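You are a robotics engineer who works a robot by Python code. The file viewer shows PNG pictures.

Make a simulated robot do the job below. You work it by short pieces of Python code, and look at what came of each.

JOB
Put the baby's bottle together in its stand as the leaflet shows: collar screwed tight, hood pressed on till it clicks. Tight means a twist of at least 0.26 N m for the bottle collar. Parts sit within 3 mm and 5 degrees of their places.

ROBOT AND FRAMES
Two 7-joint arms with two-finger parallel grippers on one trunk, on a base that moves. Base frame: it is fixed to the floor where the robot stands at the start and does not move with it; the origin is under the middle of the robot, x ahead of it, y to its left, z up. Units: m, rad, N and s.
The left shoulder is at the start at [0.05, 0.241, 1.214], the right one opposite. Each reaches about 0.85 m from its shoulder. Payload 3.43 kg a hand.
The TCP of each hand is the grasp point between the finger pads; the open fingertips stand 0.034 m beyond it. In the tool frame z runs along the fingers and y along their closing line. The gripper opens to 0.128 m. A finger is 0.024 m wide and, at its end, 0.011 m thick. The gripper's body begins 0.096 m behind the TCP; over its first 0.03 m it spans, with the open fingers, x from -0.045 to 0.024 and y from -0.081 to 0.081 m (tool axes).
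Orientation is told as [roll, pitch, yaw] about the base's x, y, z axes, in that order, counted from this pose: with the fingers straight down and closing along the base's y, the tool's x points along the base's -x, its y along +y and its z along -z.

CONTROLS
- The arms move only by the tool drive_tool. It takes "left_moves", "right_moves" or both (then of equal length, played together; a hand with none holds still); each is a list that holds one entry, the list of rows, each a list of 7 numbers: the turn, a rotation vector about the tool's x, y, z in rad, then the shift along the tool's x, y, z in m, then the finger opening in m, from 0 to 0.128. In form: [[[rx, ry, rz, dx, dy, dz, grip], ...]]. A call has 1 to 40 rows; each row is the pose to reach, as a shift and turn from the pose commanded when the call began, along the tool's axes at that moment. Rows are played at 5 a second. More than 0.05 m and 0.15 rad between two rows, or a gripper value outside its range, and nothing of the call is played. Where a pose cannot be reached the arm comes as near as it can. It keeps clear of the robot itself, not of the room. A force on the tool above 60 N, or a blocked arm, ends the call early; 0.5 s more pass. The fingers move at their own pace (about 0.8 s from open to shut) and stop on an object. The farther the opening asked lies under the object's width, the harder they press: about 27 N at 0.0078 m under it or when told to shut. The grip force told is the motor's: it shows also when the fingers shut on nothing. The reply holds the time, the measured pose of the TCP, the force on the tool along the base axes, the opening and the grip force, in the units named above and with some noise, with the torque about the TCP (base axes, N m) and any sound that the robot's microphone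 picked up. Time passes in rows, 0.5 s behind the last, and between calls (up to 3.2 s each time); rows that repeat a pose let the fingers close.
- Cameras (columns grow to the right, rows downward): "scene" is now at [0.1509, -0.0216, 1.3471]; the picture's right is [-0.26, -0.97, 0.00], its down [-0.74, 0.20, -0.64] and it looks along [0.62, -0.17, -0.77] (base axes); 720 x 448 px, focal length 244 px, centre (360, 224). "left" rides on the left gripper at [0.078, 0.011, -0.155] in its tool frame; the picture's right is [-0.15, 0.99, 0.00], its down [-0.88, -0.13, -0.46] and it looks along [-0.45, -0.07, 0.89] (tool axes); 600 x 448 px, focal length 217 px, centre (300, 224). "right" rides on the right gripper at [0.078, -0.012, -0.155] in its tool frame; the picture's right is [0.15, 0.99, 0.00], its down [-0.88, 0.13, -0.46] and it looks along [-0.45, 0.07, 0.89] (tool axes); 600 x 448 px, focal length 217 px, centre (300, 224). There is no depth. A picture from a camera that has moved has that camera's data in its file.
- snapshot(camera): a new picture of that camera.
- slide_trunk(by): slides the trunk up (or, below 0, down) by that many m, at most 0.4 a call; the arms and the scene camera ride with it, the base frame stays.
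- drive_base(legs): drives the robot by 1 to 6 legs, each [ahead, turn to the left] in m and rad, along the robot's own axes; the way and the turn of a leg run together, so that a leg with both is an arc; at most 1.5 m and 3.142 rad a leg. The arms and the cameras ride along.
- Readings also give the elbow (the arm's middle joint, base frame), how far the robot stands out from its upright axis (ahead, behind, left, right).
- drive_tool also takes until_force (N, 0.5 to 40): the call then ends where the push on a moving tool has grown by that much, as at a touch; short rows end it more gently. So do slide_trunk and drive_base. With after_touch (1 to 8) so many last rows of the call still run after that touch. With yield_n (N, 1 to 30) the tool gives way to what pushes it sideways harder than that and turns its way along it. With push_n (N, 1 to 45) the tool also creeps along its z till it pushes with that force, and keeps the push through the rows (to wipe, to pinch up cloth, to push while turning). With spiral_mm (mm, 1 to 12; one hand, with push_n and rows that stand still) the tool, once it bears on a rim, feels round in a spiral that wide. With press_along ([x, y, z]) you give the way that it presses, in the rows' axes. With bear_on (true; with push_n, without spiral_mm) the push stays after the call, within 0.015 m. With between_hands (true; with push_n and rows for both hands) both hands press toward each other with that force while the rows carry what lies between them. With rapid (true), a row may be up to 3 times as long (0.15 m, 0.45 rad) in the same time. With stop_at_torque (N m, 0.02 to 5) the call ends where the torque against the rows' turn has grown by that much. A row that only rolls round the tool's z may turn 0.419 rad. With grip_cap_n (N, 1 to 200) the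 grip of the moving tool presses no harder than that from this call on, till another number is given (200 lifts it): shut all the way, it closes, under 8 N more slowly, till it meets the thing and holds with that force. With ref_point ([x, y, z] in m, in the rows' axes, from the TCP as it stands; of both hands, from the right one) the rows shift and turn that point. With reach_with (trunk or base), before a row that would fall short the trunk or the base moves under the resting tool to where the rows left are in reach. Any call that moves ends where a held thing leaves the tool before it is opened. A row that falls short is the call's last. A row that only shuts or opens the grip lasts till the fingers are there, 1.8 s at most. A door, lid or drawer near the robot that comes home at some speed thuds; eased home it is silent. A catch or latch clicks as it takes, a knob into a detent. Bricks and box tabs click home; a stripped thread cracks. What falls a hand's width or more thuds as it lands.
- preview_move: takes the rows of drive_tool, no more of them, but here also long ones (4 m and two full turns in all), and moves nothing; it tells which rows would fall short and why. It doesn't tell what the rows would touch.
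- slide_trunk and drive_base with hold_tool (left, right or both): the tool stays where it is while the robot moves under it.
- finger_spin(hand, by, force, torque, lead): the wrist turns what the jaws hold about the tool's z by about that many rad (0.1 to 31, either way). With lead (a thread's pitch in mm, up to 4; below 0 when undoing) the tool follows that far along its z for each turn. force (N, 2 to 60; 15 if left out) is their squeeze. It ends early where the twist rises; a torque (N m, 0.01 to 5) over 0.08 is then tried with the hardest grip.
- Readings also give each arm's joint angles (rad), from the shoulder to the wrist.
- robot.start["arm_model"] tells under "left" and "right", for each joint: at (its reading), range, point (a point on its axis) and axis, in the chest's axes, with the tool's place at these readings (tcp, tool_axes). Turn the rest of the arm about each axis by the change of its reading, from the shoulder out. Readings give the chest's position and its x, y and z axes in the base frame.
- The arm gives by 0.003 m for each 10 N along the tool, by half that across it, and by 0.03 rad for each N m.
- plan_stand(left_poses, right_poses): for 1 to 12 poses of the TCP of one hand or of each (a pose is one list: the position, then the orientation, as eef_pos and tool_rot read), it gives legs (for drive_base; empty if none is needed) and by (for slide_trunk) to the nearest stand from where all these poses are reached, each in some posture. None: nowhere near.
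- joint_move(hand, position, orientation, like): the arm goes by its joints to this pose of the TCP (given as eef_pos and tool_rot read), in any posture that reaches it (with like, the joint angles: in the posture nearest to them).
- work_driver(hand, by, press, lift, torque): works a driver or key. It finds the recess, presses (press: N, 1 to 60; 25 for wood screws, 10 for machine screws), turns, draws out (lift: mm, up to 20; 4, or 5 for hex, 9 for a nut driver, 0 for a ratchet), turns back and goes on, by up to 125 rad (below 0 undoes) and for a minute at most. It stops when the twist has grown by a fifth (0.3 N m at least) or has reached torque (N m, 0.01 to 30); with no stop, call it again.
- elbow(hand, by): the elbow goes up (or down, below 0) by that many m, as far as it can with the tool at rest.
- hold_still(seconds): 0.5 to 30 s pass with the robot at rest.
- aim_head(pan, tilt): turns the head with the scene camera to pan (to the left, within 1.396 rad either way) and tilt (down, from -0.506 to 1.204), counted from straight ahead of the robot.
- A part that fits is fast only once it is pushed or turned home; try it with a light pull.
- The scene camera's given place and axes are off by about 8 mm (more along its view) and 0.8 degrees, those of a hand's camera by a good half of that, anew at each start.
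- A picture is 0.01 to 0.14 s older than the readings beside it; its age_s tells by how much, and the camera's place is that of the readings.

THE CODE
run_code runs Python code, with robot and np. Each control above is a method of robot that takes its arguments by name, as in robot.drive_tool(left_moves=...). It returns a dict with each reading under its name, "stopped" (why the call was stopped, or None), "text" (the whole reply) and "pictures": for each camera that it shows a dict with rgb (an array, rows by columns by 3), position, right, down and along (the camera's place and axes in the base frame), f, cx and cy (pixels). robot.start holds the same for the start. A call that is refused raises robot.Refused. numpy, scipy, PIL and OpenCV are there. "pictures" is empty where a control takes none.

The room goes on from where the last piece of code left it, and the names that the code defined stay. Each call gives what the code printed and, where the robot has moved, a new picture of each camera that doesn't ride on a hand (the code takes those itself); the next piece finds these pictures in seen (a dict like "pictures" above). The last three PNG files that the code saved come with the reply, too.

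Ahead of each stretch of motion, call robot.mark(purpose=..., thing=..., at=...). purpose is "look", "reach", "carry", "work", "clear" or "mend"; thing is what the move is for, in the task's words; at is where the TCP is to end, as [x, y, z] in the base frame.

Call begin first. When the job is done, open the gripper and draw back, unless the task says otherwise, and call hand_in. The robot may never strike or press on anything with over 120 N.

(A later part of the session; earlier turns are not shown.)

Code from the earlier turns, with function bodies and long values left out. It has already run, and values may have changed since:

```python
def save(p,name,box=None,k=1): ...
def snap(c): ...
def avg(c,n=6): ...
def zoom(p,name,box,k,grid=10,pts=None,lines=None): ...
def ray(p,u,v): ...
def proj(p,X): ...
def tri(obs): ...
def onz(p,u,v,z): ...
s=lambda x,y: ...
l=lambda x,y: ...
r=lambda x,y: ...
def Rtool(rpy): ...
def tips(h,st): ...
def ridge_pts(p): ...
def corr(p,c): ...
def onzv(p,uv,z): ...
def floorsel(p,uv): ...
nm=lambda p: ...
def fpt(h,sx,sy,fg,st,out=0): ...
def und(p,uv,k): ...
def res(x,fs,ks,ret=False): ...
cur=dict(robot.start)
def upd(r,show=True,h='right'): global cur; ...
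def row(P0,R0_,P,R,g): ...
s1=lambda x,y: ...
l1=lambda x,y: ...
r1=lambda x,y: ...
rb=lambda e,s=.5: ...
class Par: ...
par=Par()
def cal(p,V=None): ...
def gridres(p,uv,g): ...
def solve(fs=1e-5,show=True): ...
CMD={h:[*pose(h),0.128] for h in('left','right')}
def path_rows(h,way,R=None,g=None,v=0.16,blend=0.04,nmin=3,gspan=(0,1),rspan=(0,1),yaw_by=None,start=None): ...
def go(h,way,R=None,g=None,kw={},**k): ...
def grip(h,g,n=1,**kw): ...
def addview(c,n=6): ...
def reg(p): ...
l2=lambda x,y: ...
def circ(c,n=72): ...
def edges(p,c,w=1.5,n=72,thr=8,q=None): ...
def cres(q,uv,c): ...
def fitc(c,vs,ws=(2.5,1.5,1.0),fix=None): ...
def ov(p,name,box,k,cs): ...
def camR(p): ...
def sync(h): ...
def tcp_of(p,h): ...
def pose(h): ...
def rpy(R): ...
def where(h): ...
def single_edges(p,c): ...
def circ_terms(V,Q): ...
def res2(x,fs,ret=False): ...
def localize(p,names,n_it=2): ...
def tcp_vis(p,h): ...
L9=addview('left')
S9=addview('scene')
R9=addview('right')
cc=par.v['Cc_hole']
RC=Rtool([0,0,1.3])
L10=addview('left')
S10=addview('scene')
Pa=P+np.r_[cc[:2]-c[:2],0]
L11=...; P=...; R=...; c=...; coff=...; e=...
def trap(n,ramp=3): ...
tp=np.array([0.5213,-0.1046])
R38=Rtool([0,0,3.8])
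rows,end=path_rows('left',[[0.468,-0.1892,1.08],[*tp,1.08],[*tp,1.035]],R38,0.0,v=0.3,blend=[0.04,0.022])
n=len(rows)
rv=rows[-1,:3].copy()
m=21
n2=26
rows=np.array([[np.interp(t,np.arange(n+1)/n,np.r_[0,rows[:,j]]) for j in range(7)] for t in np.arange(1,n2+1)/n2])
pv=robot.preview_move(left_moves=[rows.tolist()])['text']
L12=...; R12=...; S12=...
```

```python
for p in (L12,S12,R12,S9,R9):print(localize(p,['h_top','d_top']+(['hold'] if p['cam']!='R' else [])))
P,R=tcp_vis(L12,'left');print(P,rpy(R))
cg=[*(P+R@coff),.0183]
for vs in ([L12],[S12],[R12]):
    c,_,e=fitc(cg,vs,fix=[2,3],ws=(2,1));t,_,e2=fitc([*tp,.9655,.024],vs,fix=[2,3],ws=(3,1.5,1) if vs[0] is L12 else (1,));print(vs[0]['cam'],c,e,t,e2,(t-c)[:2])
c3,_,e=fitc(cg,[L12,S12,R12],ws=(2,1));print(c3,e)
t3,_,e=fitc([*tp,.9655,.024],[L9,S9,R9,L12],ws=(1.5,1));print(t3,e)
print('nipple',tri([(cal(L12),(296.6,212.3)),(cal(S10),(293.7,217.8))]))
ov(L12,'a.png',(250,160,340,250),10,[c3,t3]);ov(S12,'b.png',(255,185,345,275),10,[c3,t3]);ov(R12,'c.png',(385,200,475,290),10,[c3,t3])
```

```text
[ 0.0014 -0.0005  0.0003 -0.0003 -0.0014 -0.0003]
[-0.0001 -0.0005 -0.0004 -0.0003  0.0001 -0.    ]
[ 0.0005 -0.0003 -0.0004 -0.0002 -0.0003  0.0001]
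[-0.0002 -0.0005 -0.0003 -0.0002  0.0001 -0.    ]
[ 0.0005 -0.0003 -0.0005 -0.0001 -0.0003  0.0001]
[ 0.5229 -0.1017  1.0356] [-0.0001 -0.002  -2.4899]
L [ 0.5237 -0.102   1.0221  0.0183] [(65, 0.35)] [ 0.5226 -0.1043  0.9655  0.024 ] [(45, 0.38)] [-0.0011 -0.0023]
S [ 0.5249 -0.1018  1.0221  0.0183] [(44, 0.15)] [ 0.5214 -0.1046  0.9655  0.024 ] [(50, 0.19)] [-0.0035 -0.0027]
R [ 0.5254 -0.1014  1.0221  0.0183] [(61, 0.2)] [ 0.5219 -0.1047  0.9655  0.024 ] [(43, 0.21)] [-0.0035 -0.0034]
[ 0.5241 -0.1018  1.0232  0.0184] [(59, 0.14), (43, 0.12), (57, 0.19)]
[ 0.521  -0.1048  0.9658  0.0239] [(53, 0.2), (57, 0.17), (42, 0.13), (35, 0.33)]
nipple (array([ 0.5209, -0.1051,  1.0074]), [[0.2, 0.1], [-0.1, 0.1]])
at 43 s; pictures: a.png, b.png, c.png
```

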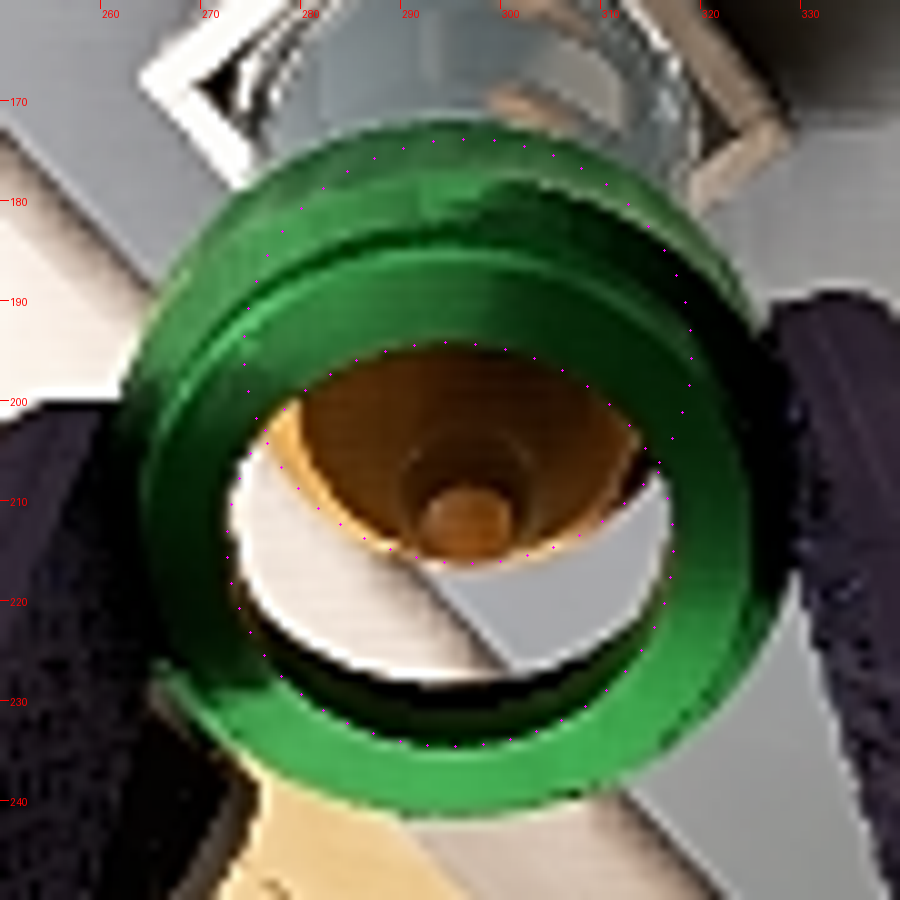

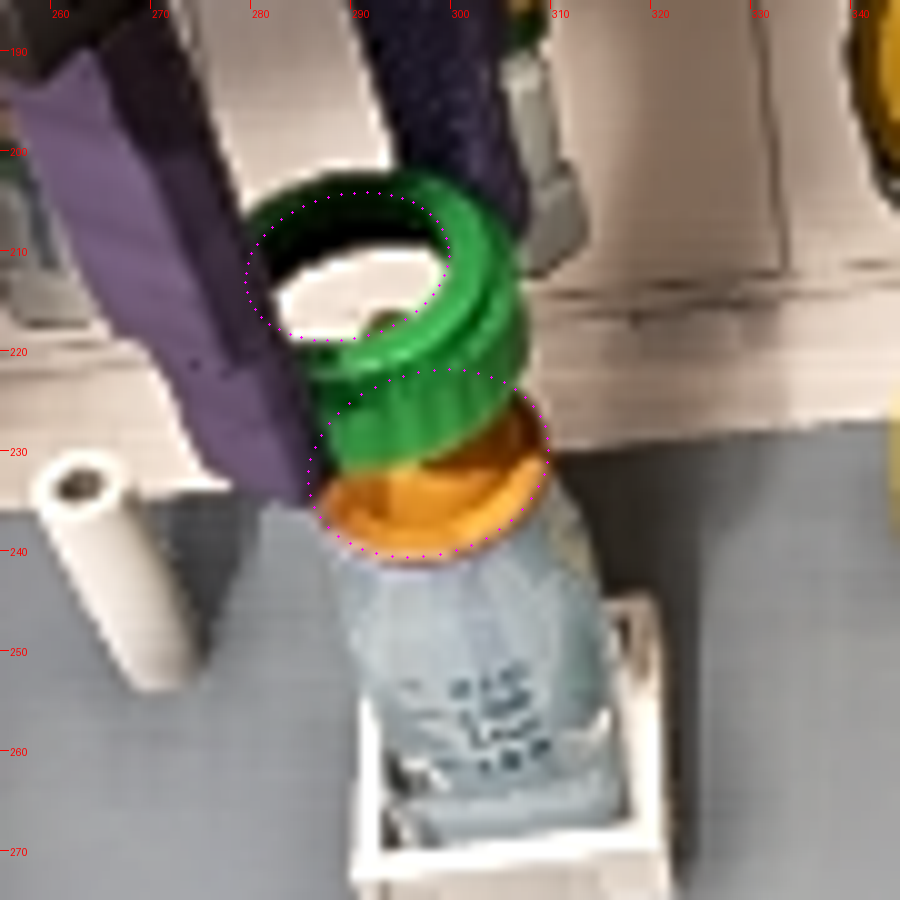

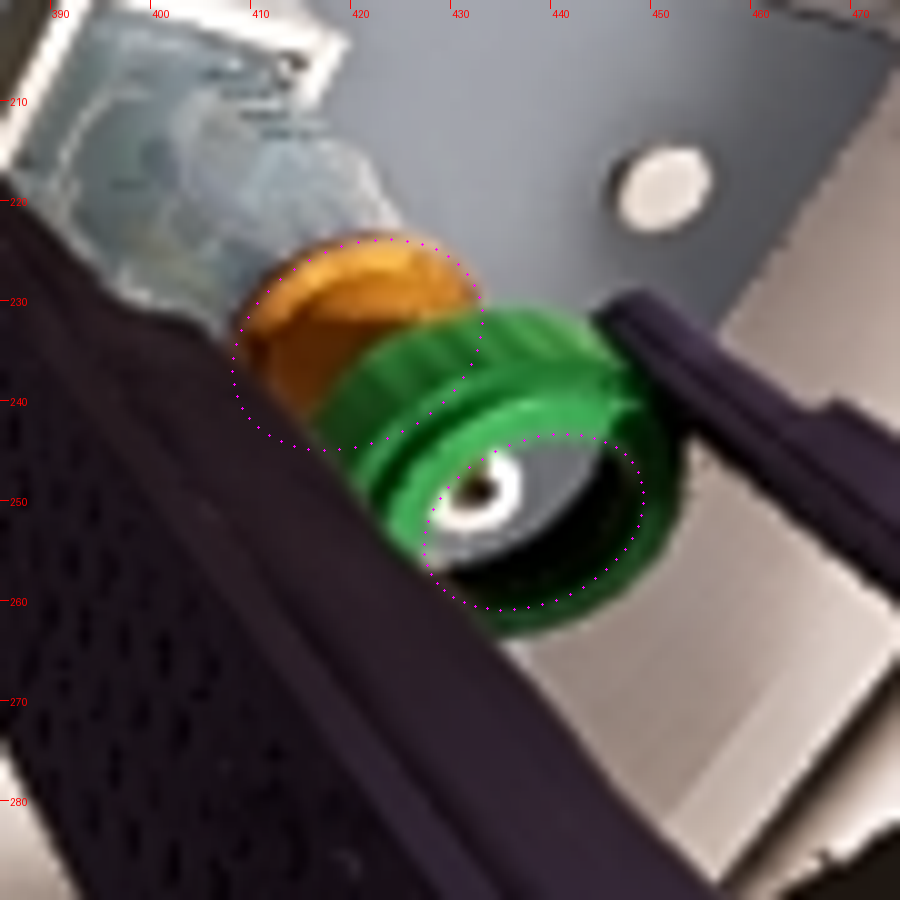

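```python
P=np.array([0.5229,-0.1027,1.0356]);CMD['left']=[P,Rtool([0,-0.003,-2.490]),0.0]
R38=Rtool([0,0,-2.49]);d=np.array([-0.0028,-0.0027,0])
go('left',[P+d-[0,0,0.014],P+d-[0,0,0.053]],R38,v=0.03,blend=0.006,rspan=(0,.3),kw=dict(until_force=3))
where('left')
L13=addview('left');S13=addview('scene');R13=addview('right')
for p in (L13,S13,R13):localize(p,['h_top','d_top']+(['hold'] if p['cam']=='L' else []))
P,R=tcp_vis(L13,'left');print(P,rpy(R))
c3,_,e=fitc([*(P+R@coff),.0183],[L13,S13,R13],ws=(2,1),fix=[3]);print(c3,e)
ov(L13,'a.png',(250,160,340,250),10,[c3]);ov(S13,'b.png',(255,185,345,275),10,[c3]);ov(R13,'c.png',(375,190,465,280),10,[c3])
```

```text
stopped: stopped in row 10 (left hand): the force on the tool changed by as much as was asked; the commanded pose now lies on the row's line, as far along as the tool got t 45.2
  eef_pos [0.5195, -0.1059, 1.0035];  tool_rot [0.0, -0.004, -2.483];  force [0.9, 0.4, 0.0];  torque [-0.05, -0.02, -0.04];  grip_width 0.0572;  finger_force 26.8;  joint angles [1.916, 0.183, -1.96, 1.492, -1.187, 1.293, 2.093];
{"left joints allow a turn about the tool's z of": [5.061, -1.222], 'stops so far': 1, 'stopped in row 10 (left hand)': "the force on the tool changed by as much as was asked; the commanded pose now lies on the row's line, as far along as the tool got"}
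TCP [ 0.5171 -0.1086  1.0014] [-0.0002 -0.0055 -2.4831] cmd [ 0.5171 -0.1086  1.0014]
[ 0.5174 -0.1076  1.0009] [-0.0008 -0.0048 -2.483 ]
[ 0.5195 -0.1071  0.991   0.0183] [(65, 0.13), (47, 0.45), (60, 0.19)]
at 45 s; pictures: scene, a.png, b.png, c.png
```

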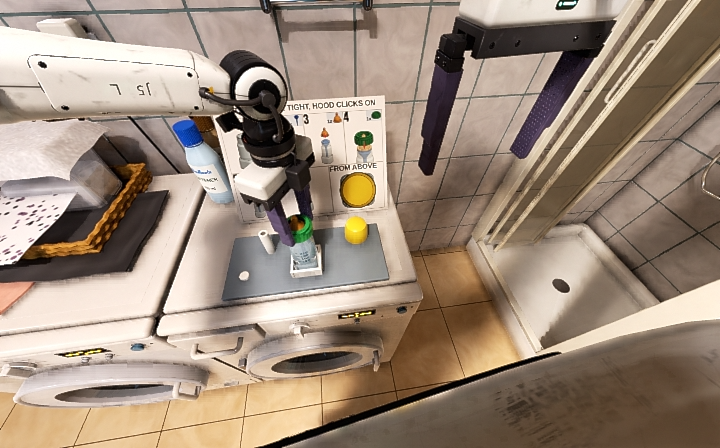

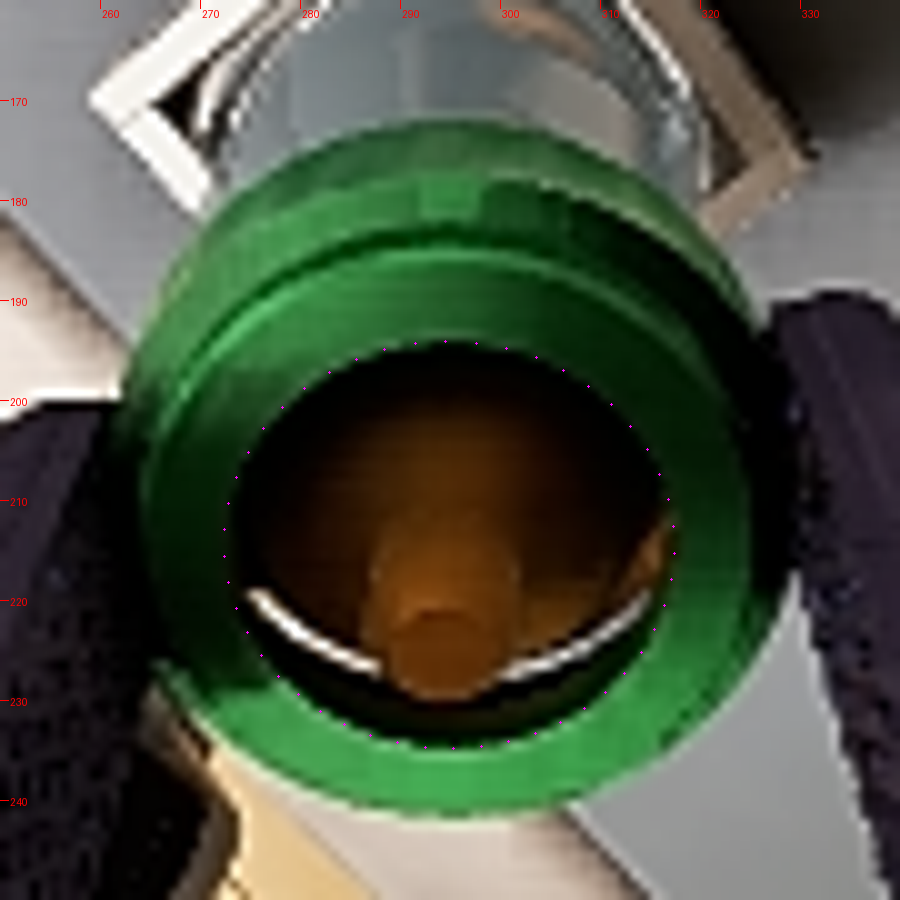

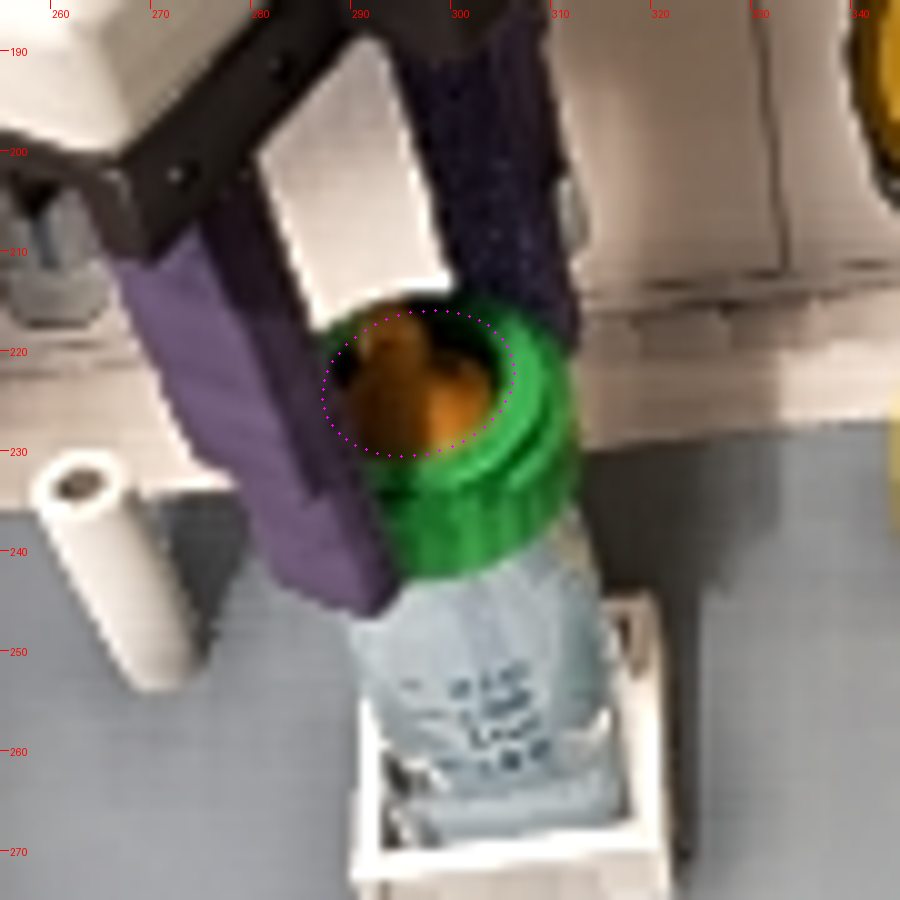

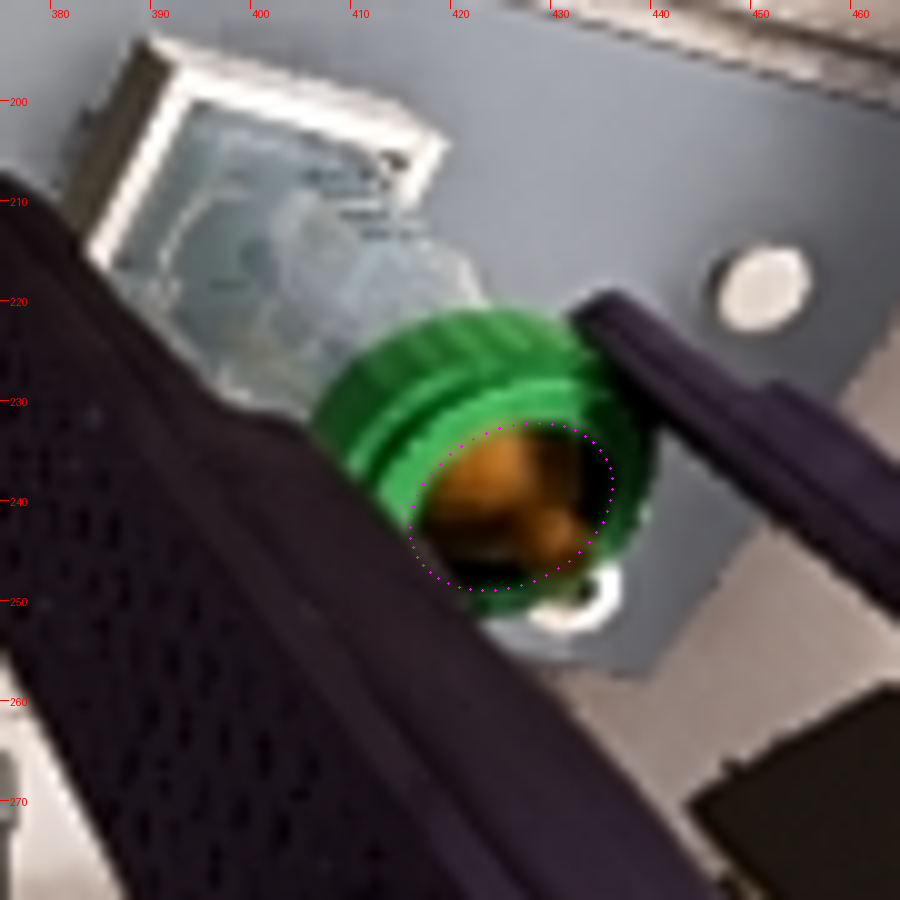

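```python
P=np.array([0.5185,-0.1075,1.003]);R38=Rtool([0,-0.004,-2.483]);CMD['left']=[P,R38,0.0]
d=np.array([0.0017,0.0021,0])
offs=[d*.5+[0,0,.0008],d+[0,0,.0008],d-[0,0,.001]]+[d-[0,0,z] for z in (.004,.007,.010,.013,.016,.019,.021)]
upd(robot.drive_tool(left_moves=[[row(P,R38,P+o,R38,0.0) for o in offs]],until_force=3.5),h='left')
def lookc(show=True):
    global Lk,Sk,Rk
    Lk=addview('left',4);Sk=addview('scene',4);Rk=addview('right',4)
    for p in (Lk,Sk,Rk):localize(p,['h_top','d_top']+(['hold'] if p['cam']=='L' else []))
    P,R=tcp_vis(Lk,'left');print('vis TCP',P,rpy(R))
    c3,_,e=fitc([*(P+R@[.0008,.0004,.012]),.0183],[Lk,Sk,Rk],ws=(2,1),fix=[3]);print('collar',c3,e)
    if show:ov(Lk,'a.png',(250,160,340,250),10,[c3]);ov(Sk,'b.png',(255,195,345,285),10,[c3]);ov(Rk,'c.png',(375,185,465,275),10,[c3])
    return P,R,c3
P,R,c3=lookc()
```

```text
stopped: stopped in row 4 (left hand): the force on the tool changed by as much as was asked; the commanded pose now lies on the row's line, as far along as the tool got t 46.6
  eef_pos [0.5215, -0.1046, 1.0033];  tool_rot [0.0, -0.004, -2.483];  force [-0.5, -0.2, -0.1];  torque [-0.03, 0.02, 0.03];  grip_width 0.0572;  finger_force 26.6;  joint angles [1.918, 0.19, -1.96, 1.492, -1.189, 1.297, 2.086];
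{"left joints allow a turn about the tool's z of": [5.061, -1.222], 'stops so far': 1, 'stopped in row 4 (left hand)': "the force on the tool changed by as much as was asked; the commanded pose now lies on the row's line, as far along as the tool got"}
vis TCP [ 0.5211 -0.1038  1.0029] [-0.0014 -0.0026 -2.4836]
collar [ 0.5225 -0.1037  0.9911  0.0183] [(71, 0.12), (50, 0.19), (55, 0.2)]
at 47 s; pictures: scene, a.png, b.png, c.png
```

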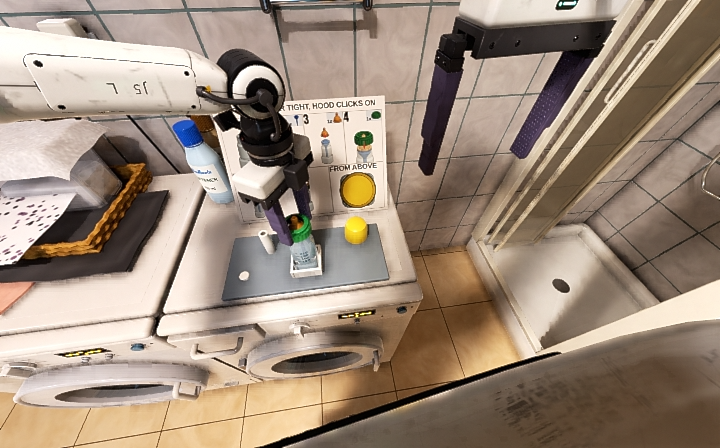

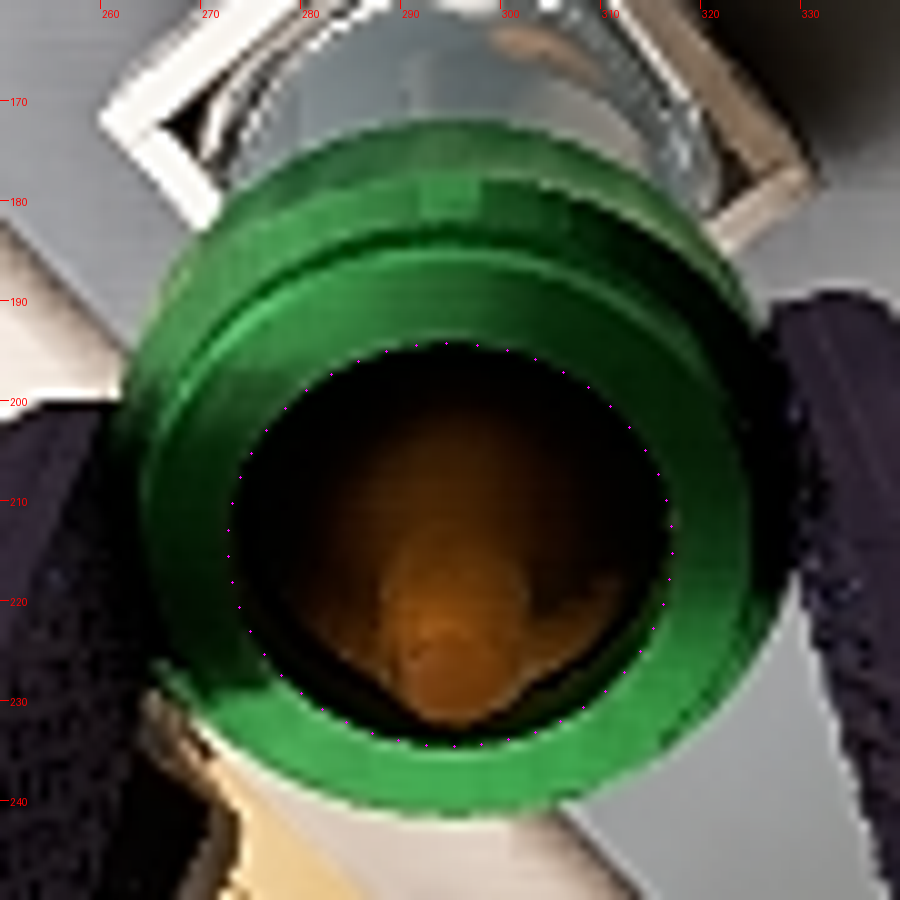

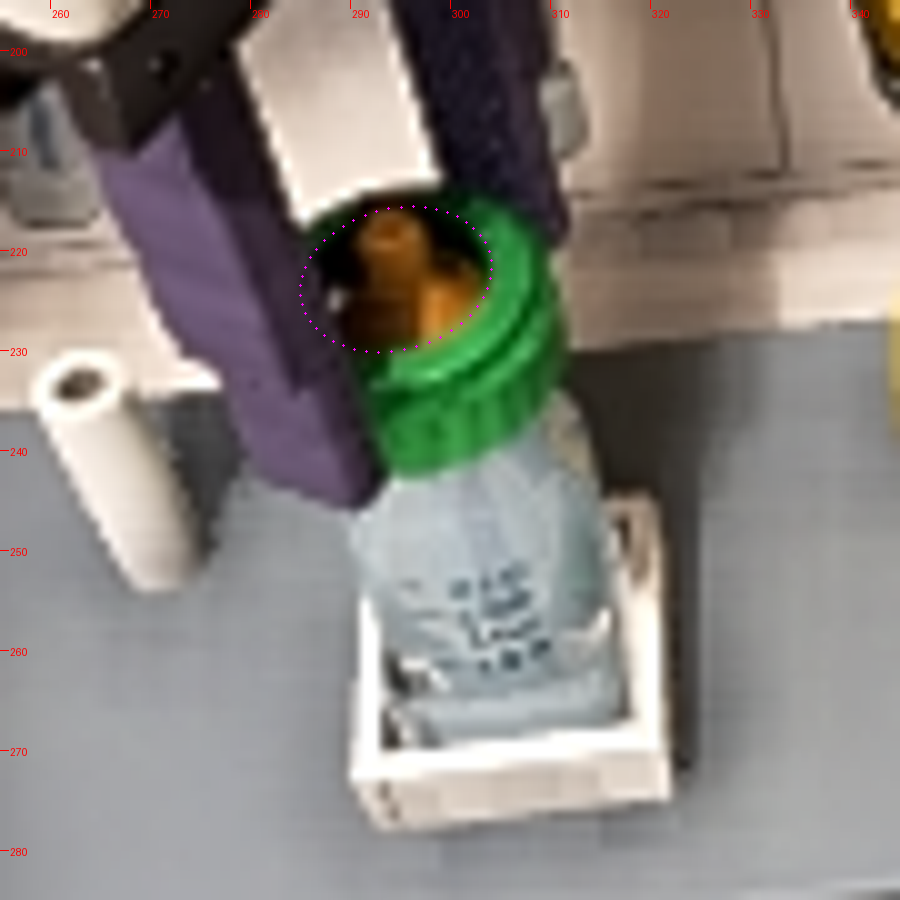

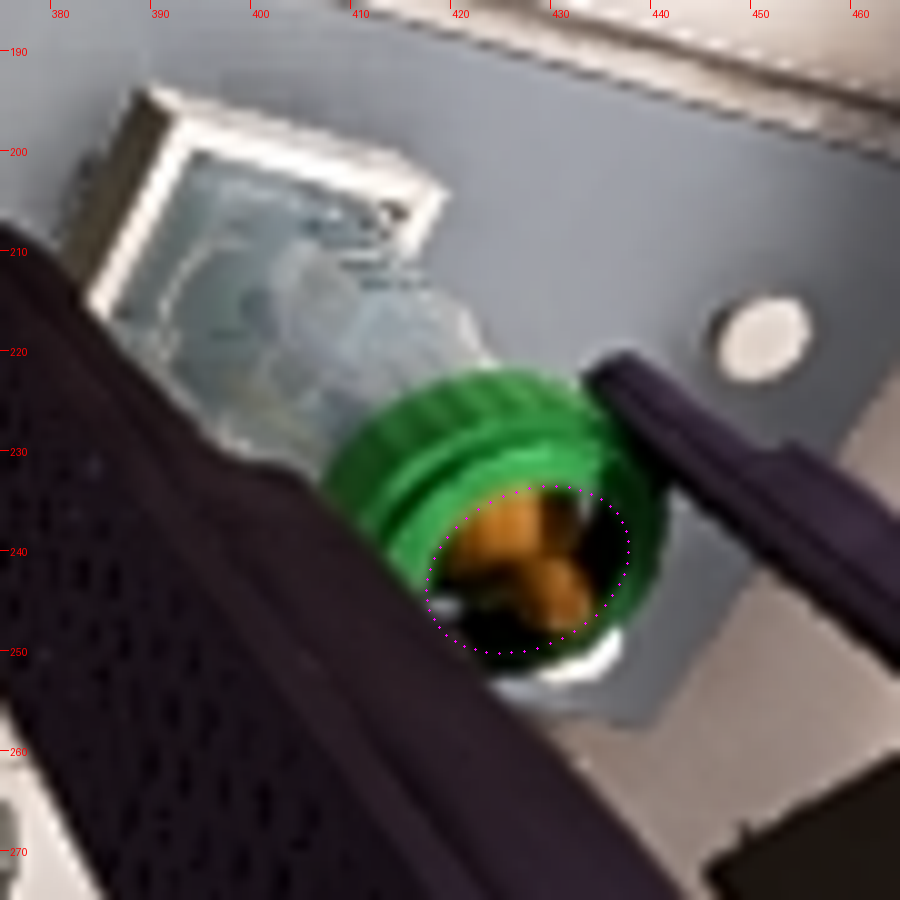

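```python
P=np.array([0.5211,-0.1038,1.003]);d=np.array([-0.0012,-0.0009,0])
offs=[d*t for t in (.2,.4,.6,.8,1,1,1,1,1)]
upd(robot.drive_tool(left_moves=[[row(P,R38,P+o,R38,0.0) for o in offs]],push_n=2.5),h='left')
P,R,c3=lookc()
```

```text
stopped: None t 48.6
  eef_pos [0.5196, -0.1056, 1.0022];  tool_rot [0.003, -0.006, -2.483];  force [0.1, 0.1, 2.0];  torque [-0.07, 0.01, 0.03];  grip_width 0.0572;  finger_force 27.3;  joint angles [1.918, 0.19, -1.958, 1.496, -1.189, 1.295, 2.089];
{'left_mean force': [0.97, -0.35, 2.24], 'right_mean force': [0.09, 0.05, -0.1], "left joints allow a turn about the tool's z of": [5.061, -1.222], 'stops so far': 1}
vis TCP [ 0.5204 -0.1041  1.0029] [-0.     -0.0053 -2.4827]
collar [ 0.5216 -0.1042  0.9905  0.0183] [(71, 0.19), (52, 0.21), (56, 0.18)]
at 49 s; pictures: scene, a.png, b.png, c.png
```

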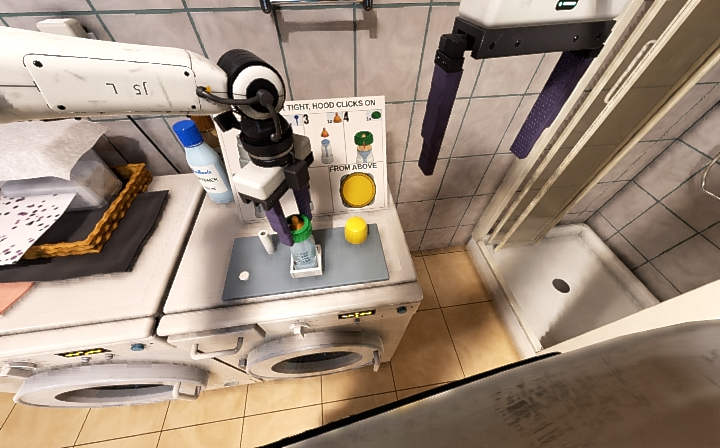

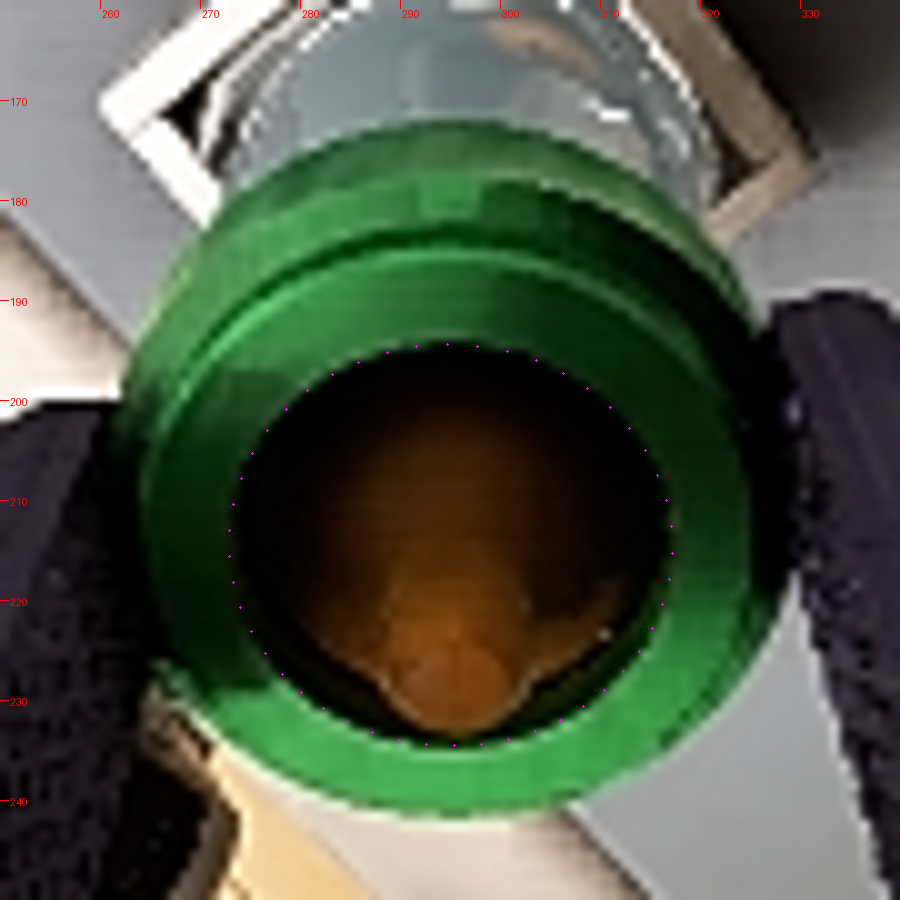

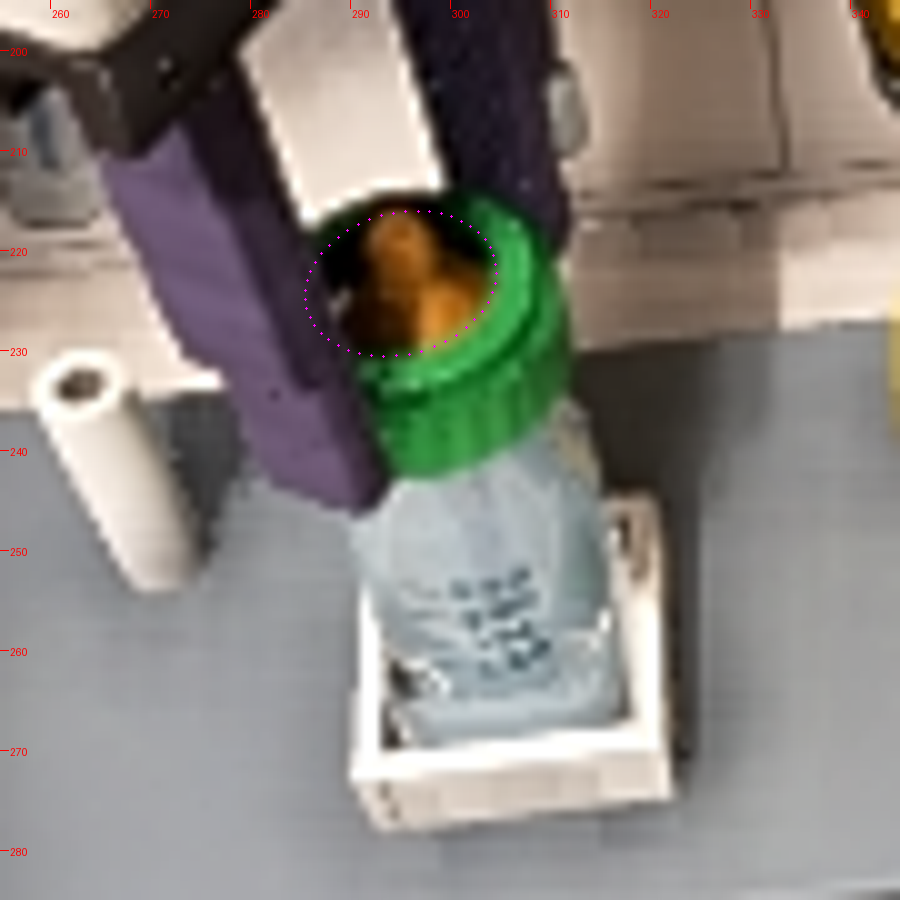

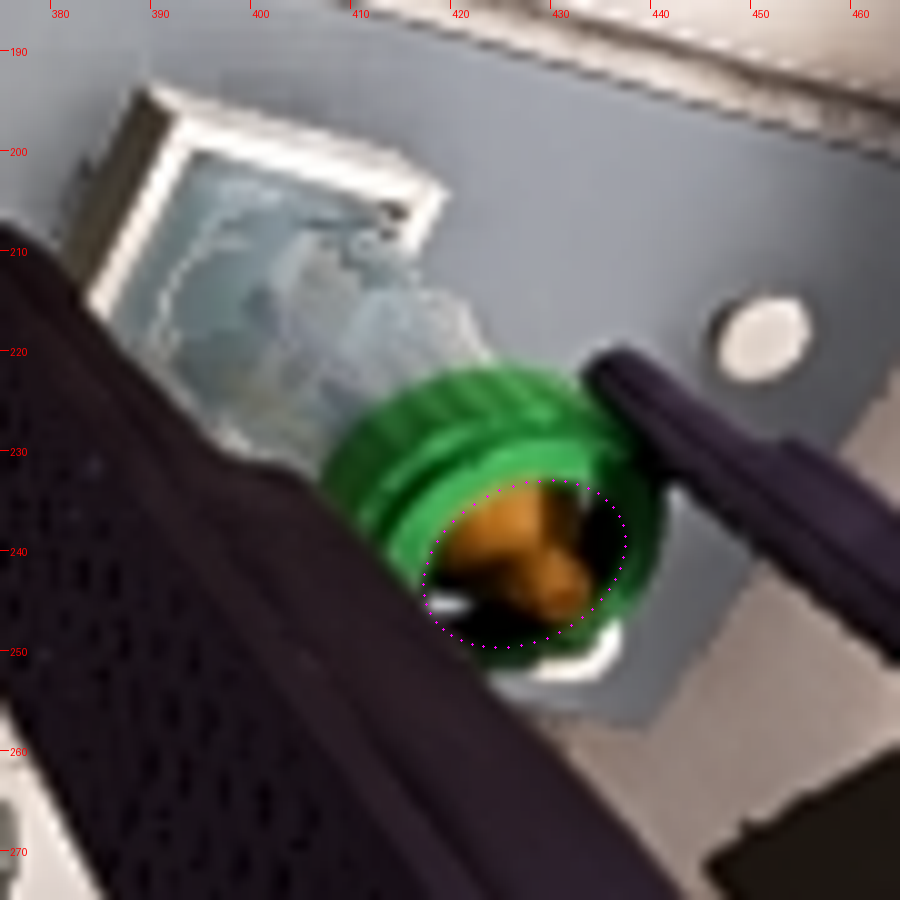

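```python
Lp,Sp,Rp=Lk,Sk,Rk
print('nipple',tri([(cal(Lk),(295.4,228.9)),(cal(Sk),(294.4,218.3)),(cal(Rk),(431.3,245.0))]), 'centred would be',proj(cal(Lk),[c3[0],c3[1],1.0074]))
robot.mark(purpose='mend',thing='collar',at=[0.5204,-0.1041,1.005])
upd(robot.drive_tool(left_moves=[[[0,0,0,0,0,-0.0012,0],[0,0,0,0,0,-0.0024,0]]]),h='left')
P,R,c3=lookc()
print('centred would be',proj(cal(Lk),[c3[0],c3[1],1.0074]))
def bright(p,g=0.5):
    q=dict(p);q['rgb']=255*(np.clip(p['rgb'],0,255)/255)**g;return q
ov(bright(Lk),'a.png',(265,185,325,245),15,[c3,[c3[0],c3[1],1.0074,.004]])
```

```text
nipple (array([ 0.5188, -0.1059,  1.007 ]), [[-0.4, -0.3], [0.3, -0.0], [0.1, 0.1]]) centred would be [294.7948 225.0472]
stopped: None t 49.3
  eef_pos [0.5197, -0.1059, 1.004];  tool_rot [-0.001, -0.004, -2.484];  force [-0.1, 0.2, -0.1];  torque [0.01, -0.02, 0.02];  grip_width 0.0572;  finger_force 27.1;  joint angles [1.922, 0.19, -1.958, 1.499, -1.187, 1.297, 2.093];
{"left joints allow a turn about the tool's z of": [5.061, -1.222], 'stops so far': 1}
vis TCP [ 0.5188 -0.1036  1.0037] [-0.001  -0.0014 -2.484 ]
collar [ 0.5201 -0.1036  0.9916  0.0183] [(64, 0.11), (52, 0.19), (65, 0.2)]
centred would be [294.8171 224.2824]
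at 49 s; pictures: scene, b.png, c.png, a.png
```

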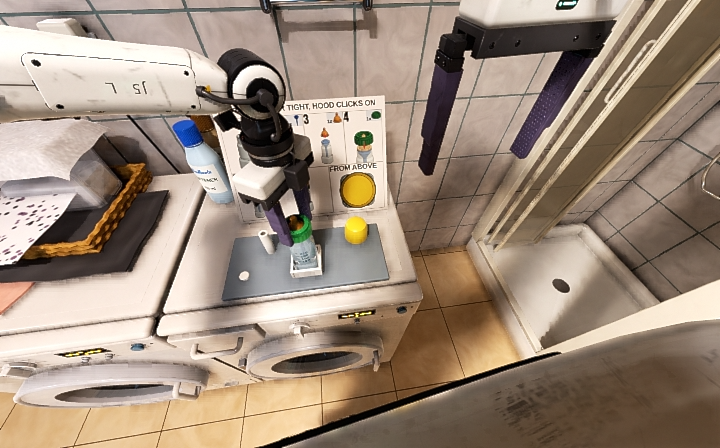

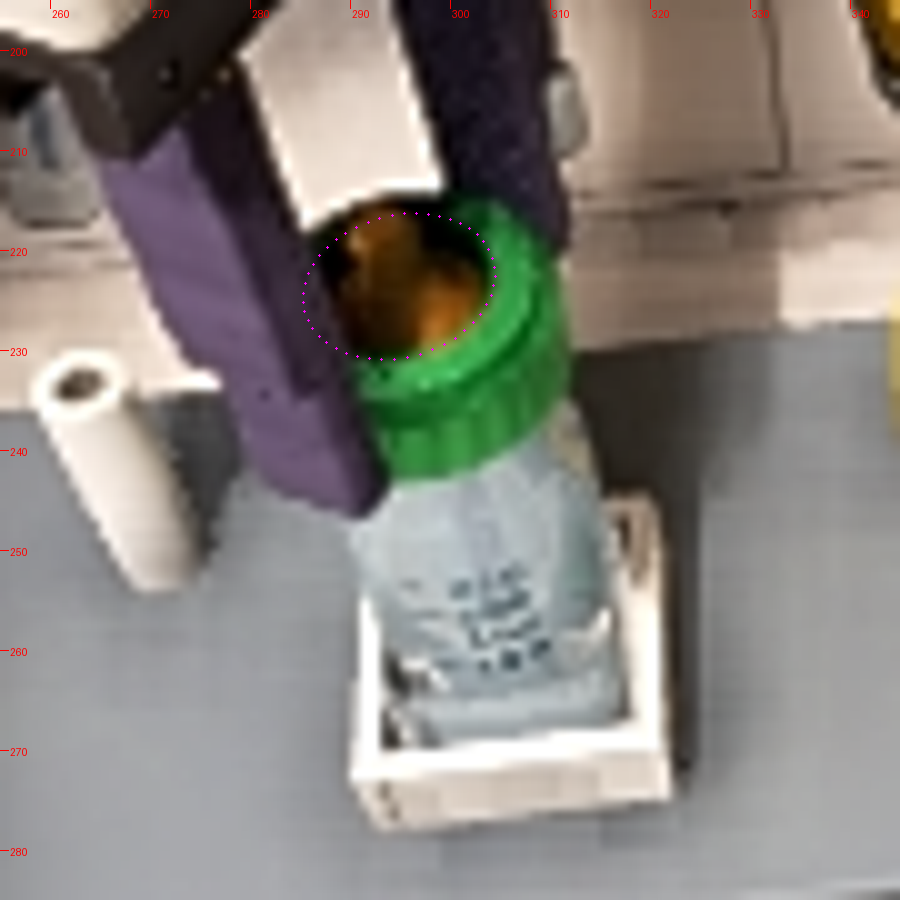

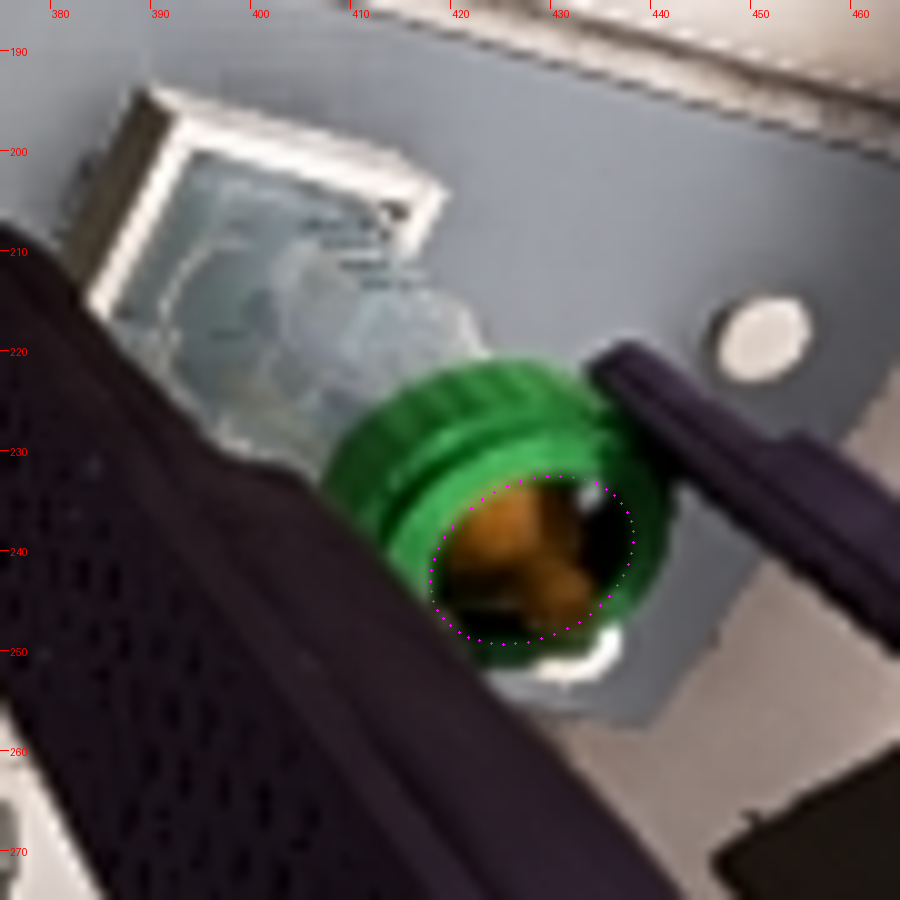

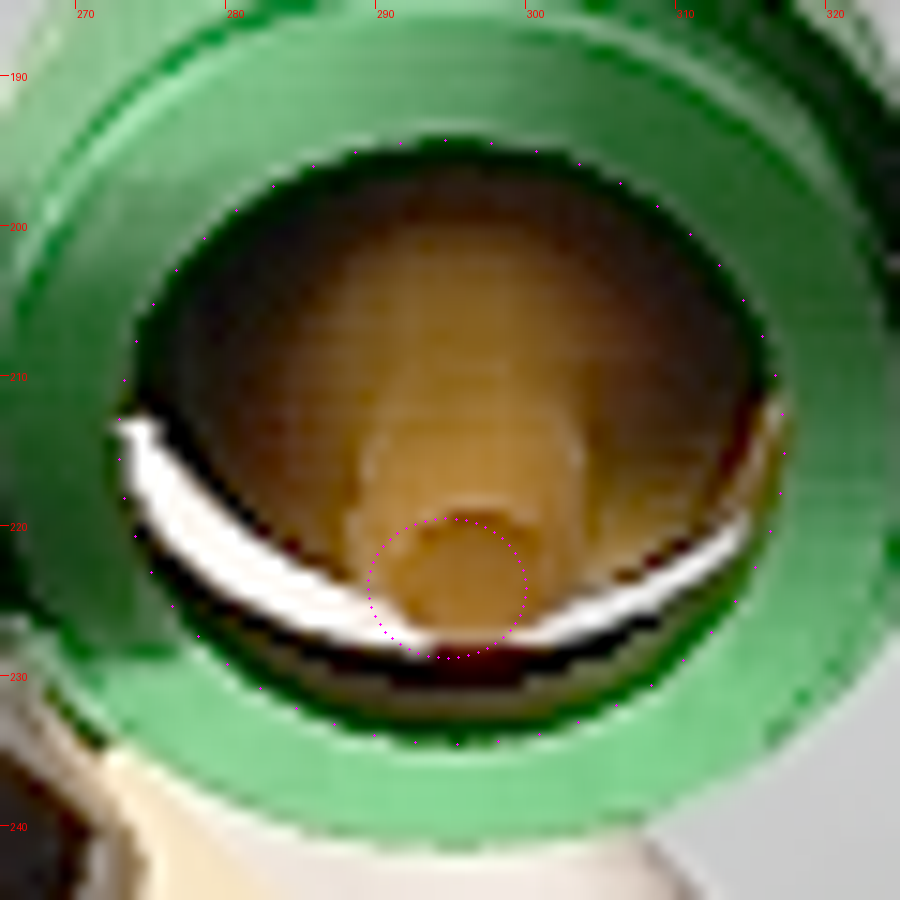

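```python
upd(robot.drive_tool(left_moves=[[[0,0,0,0.0002,0.0006,0,0],[0,0,0,0.0004,0.0011,0.0003,0]]]),h='left')
P,R,c3=lookc(False)
print('centred would be',proj(cal(Lk),[c3[0],c3[1],1.0074]))
ov(bright(Lk),'a.png',(265,185,325,245),15,[c3,[c3[0],c3[1],1.0074,.004],[c3[0],c3[1],.9658,.024]])
```

```text
stopped: None t 49.9
  eef_pos [0.5221, -0.1058, 1.0056];  tool_rot [0.0, -0.004, -2.482];  force [-0.3, 0.3, 0.2];  torque [0.0, -0.01, 0.02];  grip_width 0.0572;  finger_force 26.5;  joint angles [1.922, 0.188, -1.957, 1.491, -1.185, 1.3, 2.087];
{"left joints allow a turn about the tool's z of": [5.061, -1.222], 'stops so far': 1}
vis TCP [ 0.5209 -0.104   1.0046] [-0.0004 -0.0039 -2.4841]
collar [ 0.5223 -0.1042  0.9926  0.0183] [(65, 0.15), (44, 0.23), (53, 0.19)]
centred would be [294.9789 223.7613]
at 50 s; pictures: scene, a.png
```

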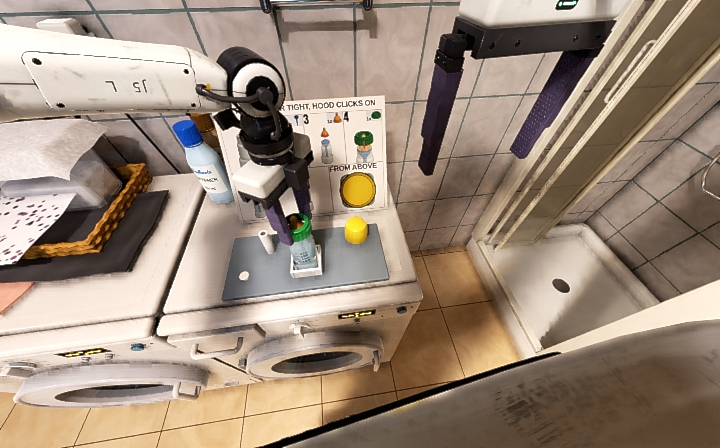

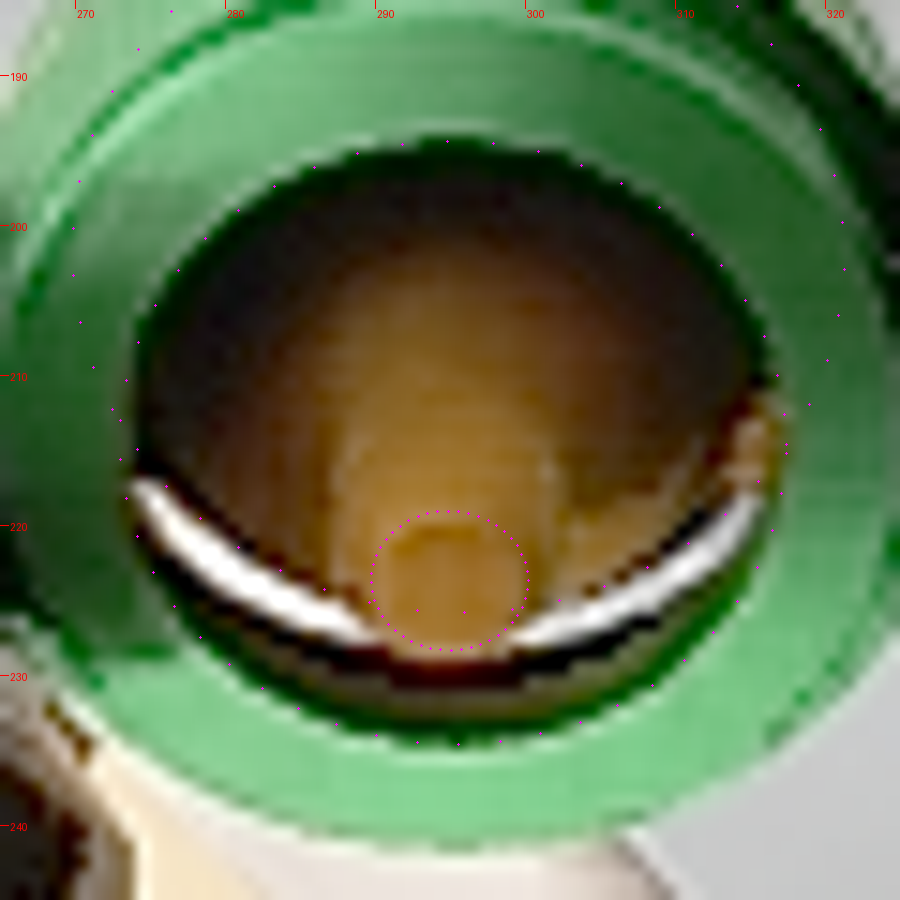

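```python
robot.mark(purpose='carry',thing='collar',at=[0.5207,-0.1041,0.99])
upd(robot.drive_tool(left_moves=[[[0,0,0,-0.0002,-0.0001,z,0] for z in (.002,.005,.008,.011,.014,.017,.020,.022)]],until_force=5),h='left')
P,R,c3=lookc()
ov(bright(Lk),'a.png',(265,185,325,245),15,[c3,[c3[0],c3[1],1.0074,.004]])
```

```text
stopped: stopped in row 7 (left hand): the force on the tool changed by as much as was asked; the commanded pose now lies on the row's line, as far along as the tool got t 51.7
  eef_pos [0.52, -0.1049, 0.9926];  tool_rot [-0.001, -0.002, -2.482];  force [-0.4, 0.4, 0.5];  torque [0.05, -0.02, 0.0];  grip_width 0.0572;  finger_force 27.2;  joint angles [1.904, 0.185, -1.969, 1.496, -1.203, 1.281, 2.096];
{"left joints allow a turn about the tool's z of": [5.061, -1.222], 'stops so far': 1, 'stopped in row 7 (left hand)': "the force on the tool changed by as much as was asked; the commanded pose now lies on the row's line, as far along as the tool got"}
vis TCP [ 0.5194 -0.1049  0.9932] [-0.0008 -0.0021 -2.4849]
collar [ 0.5209 -0.1049  0.9815  0.0183] [(65, 0.11), (47, 0.19), (50, 0.21)]
at 52 s; pictures: scene, b.png, c.png, a.png
```

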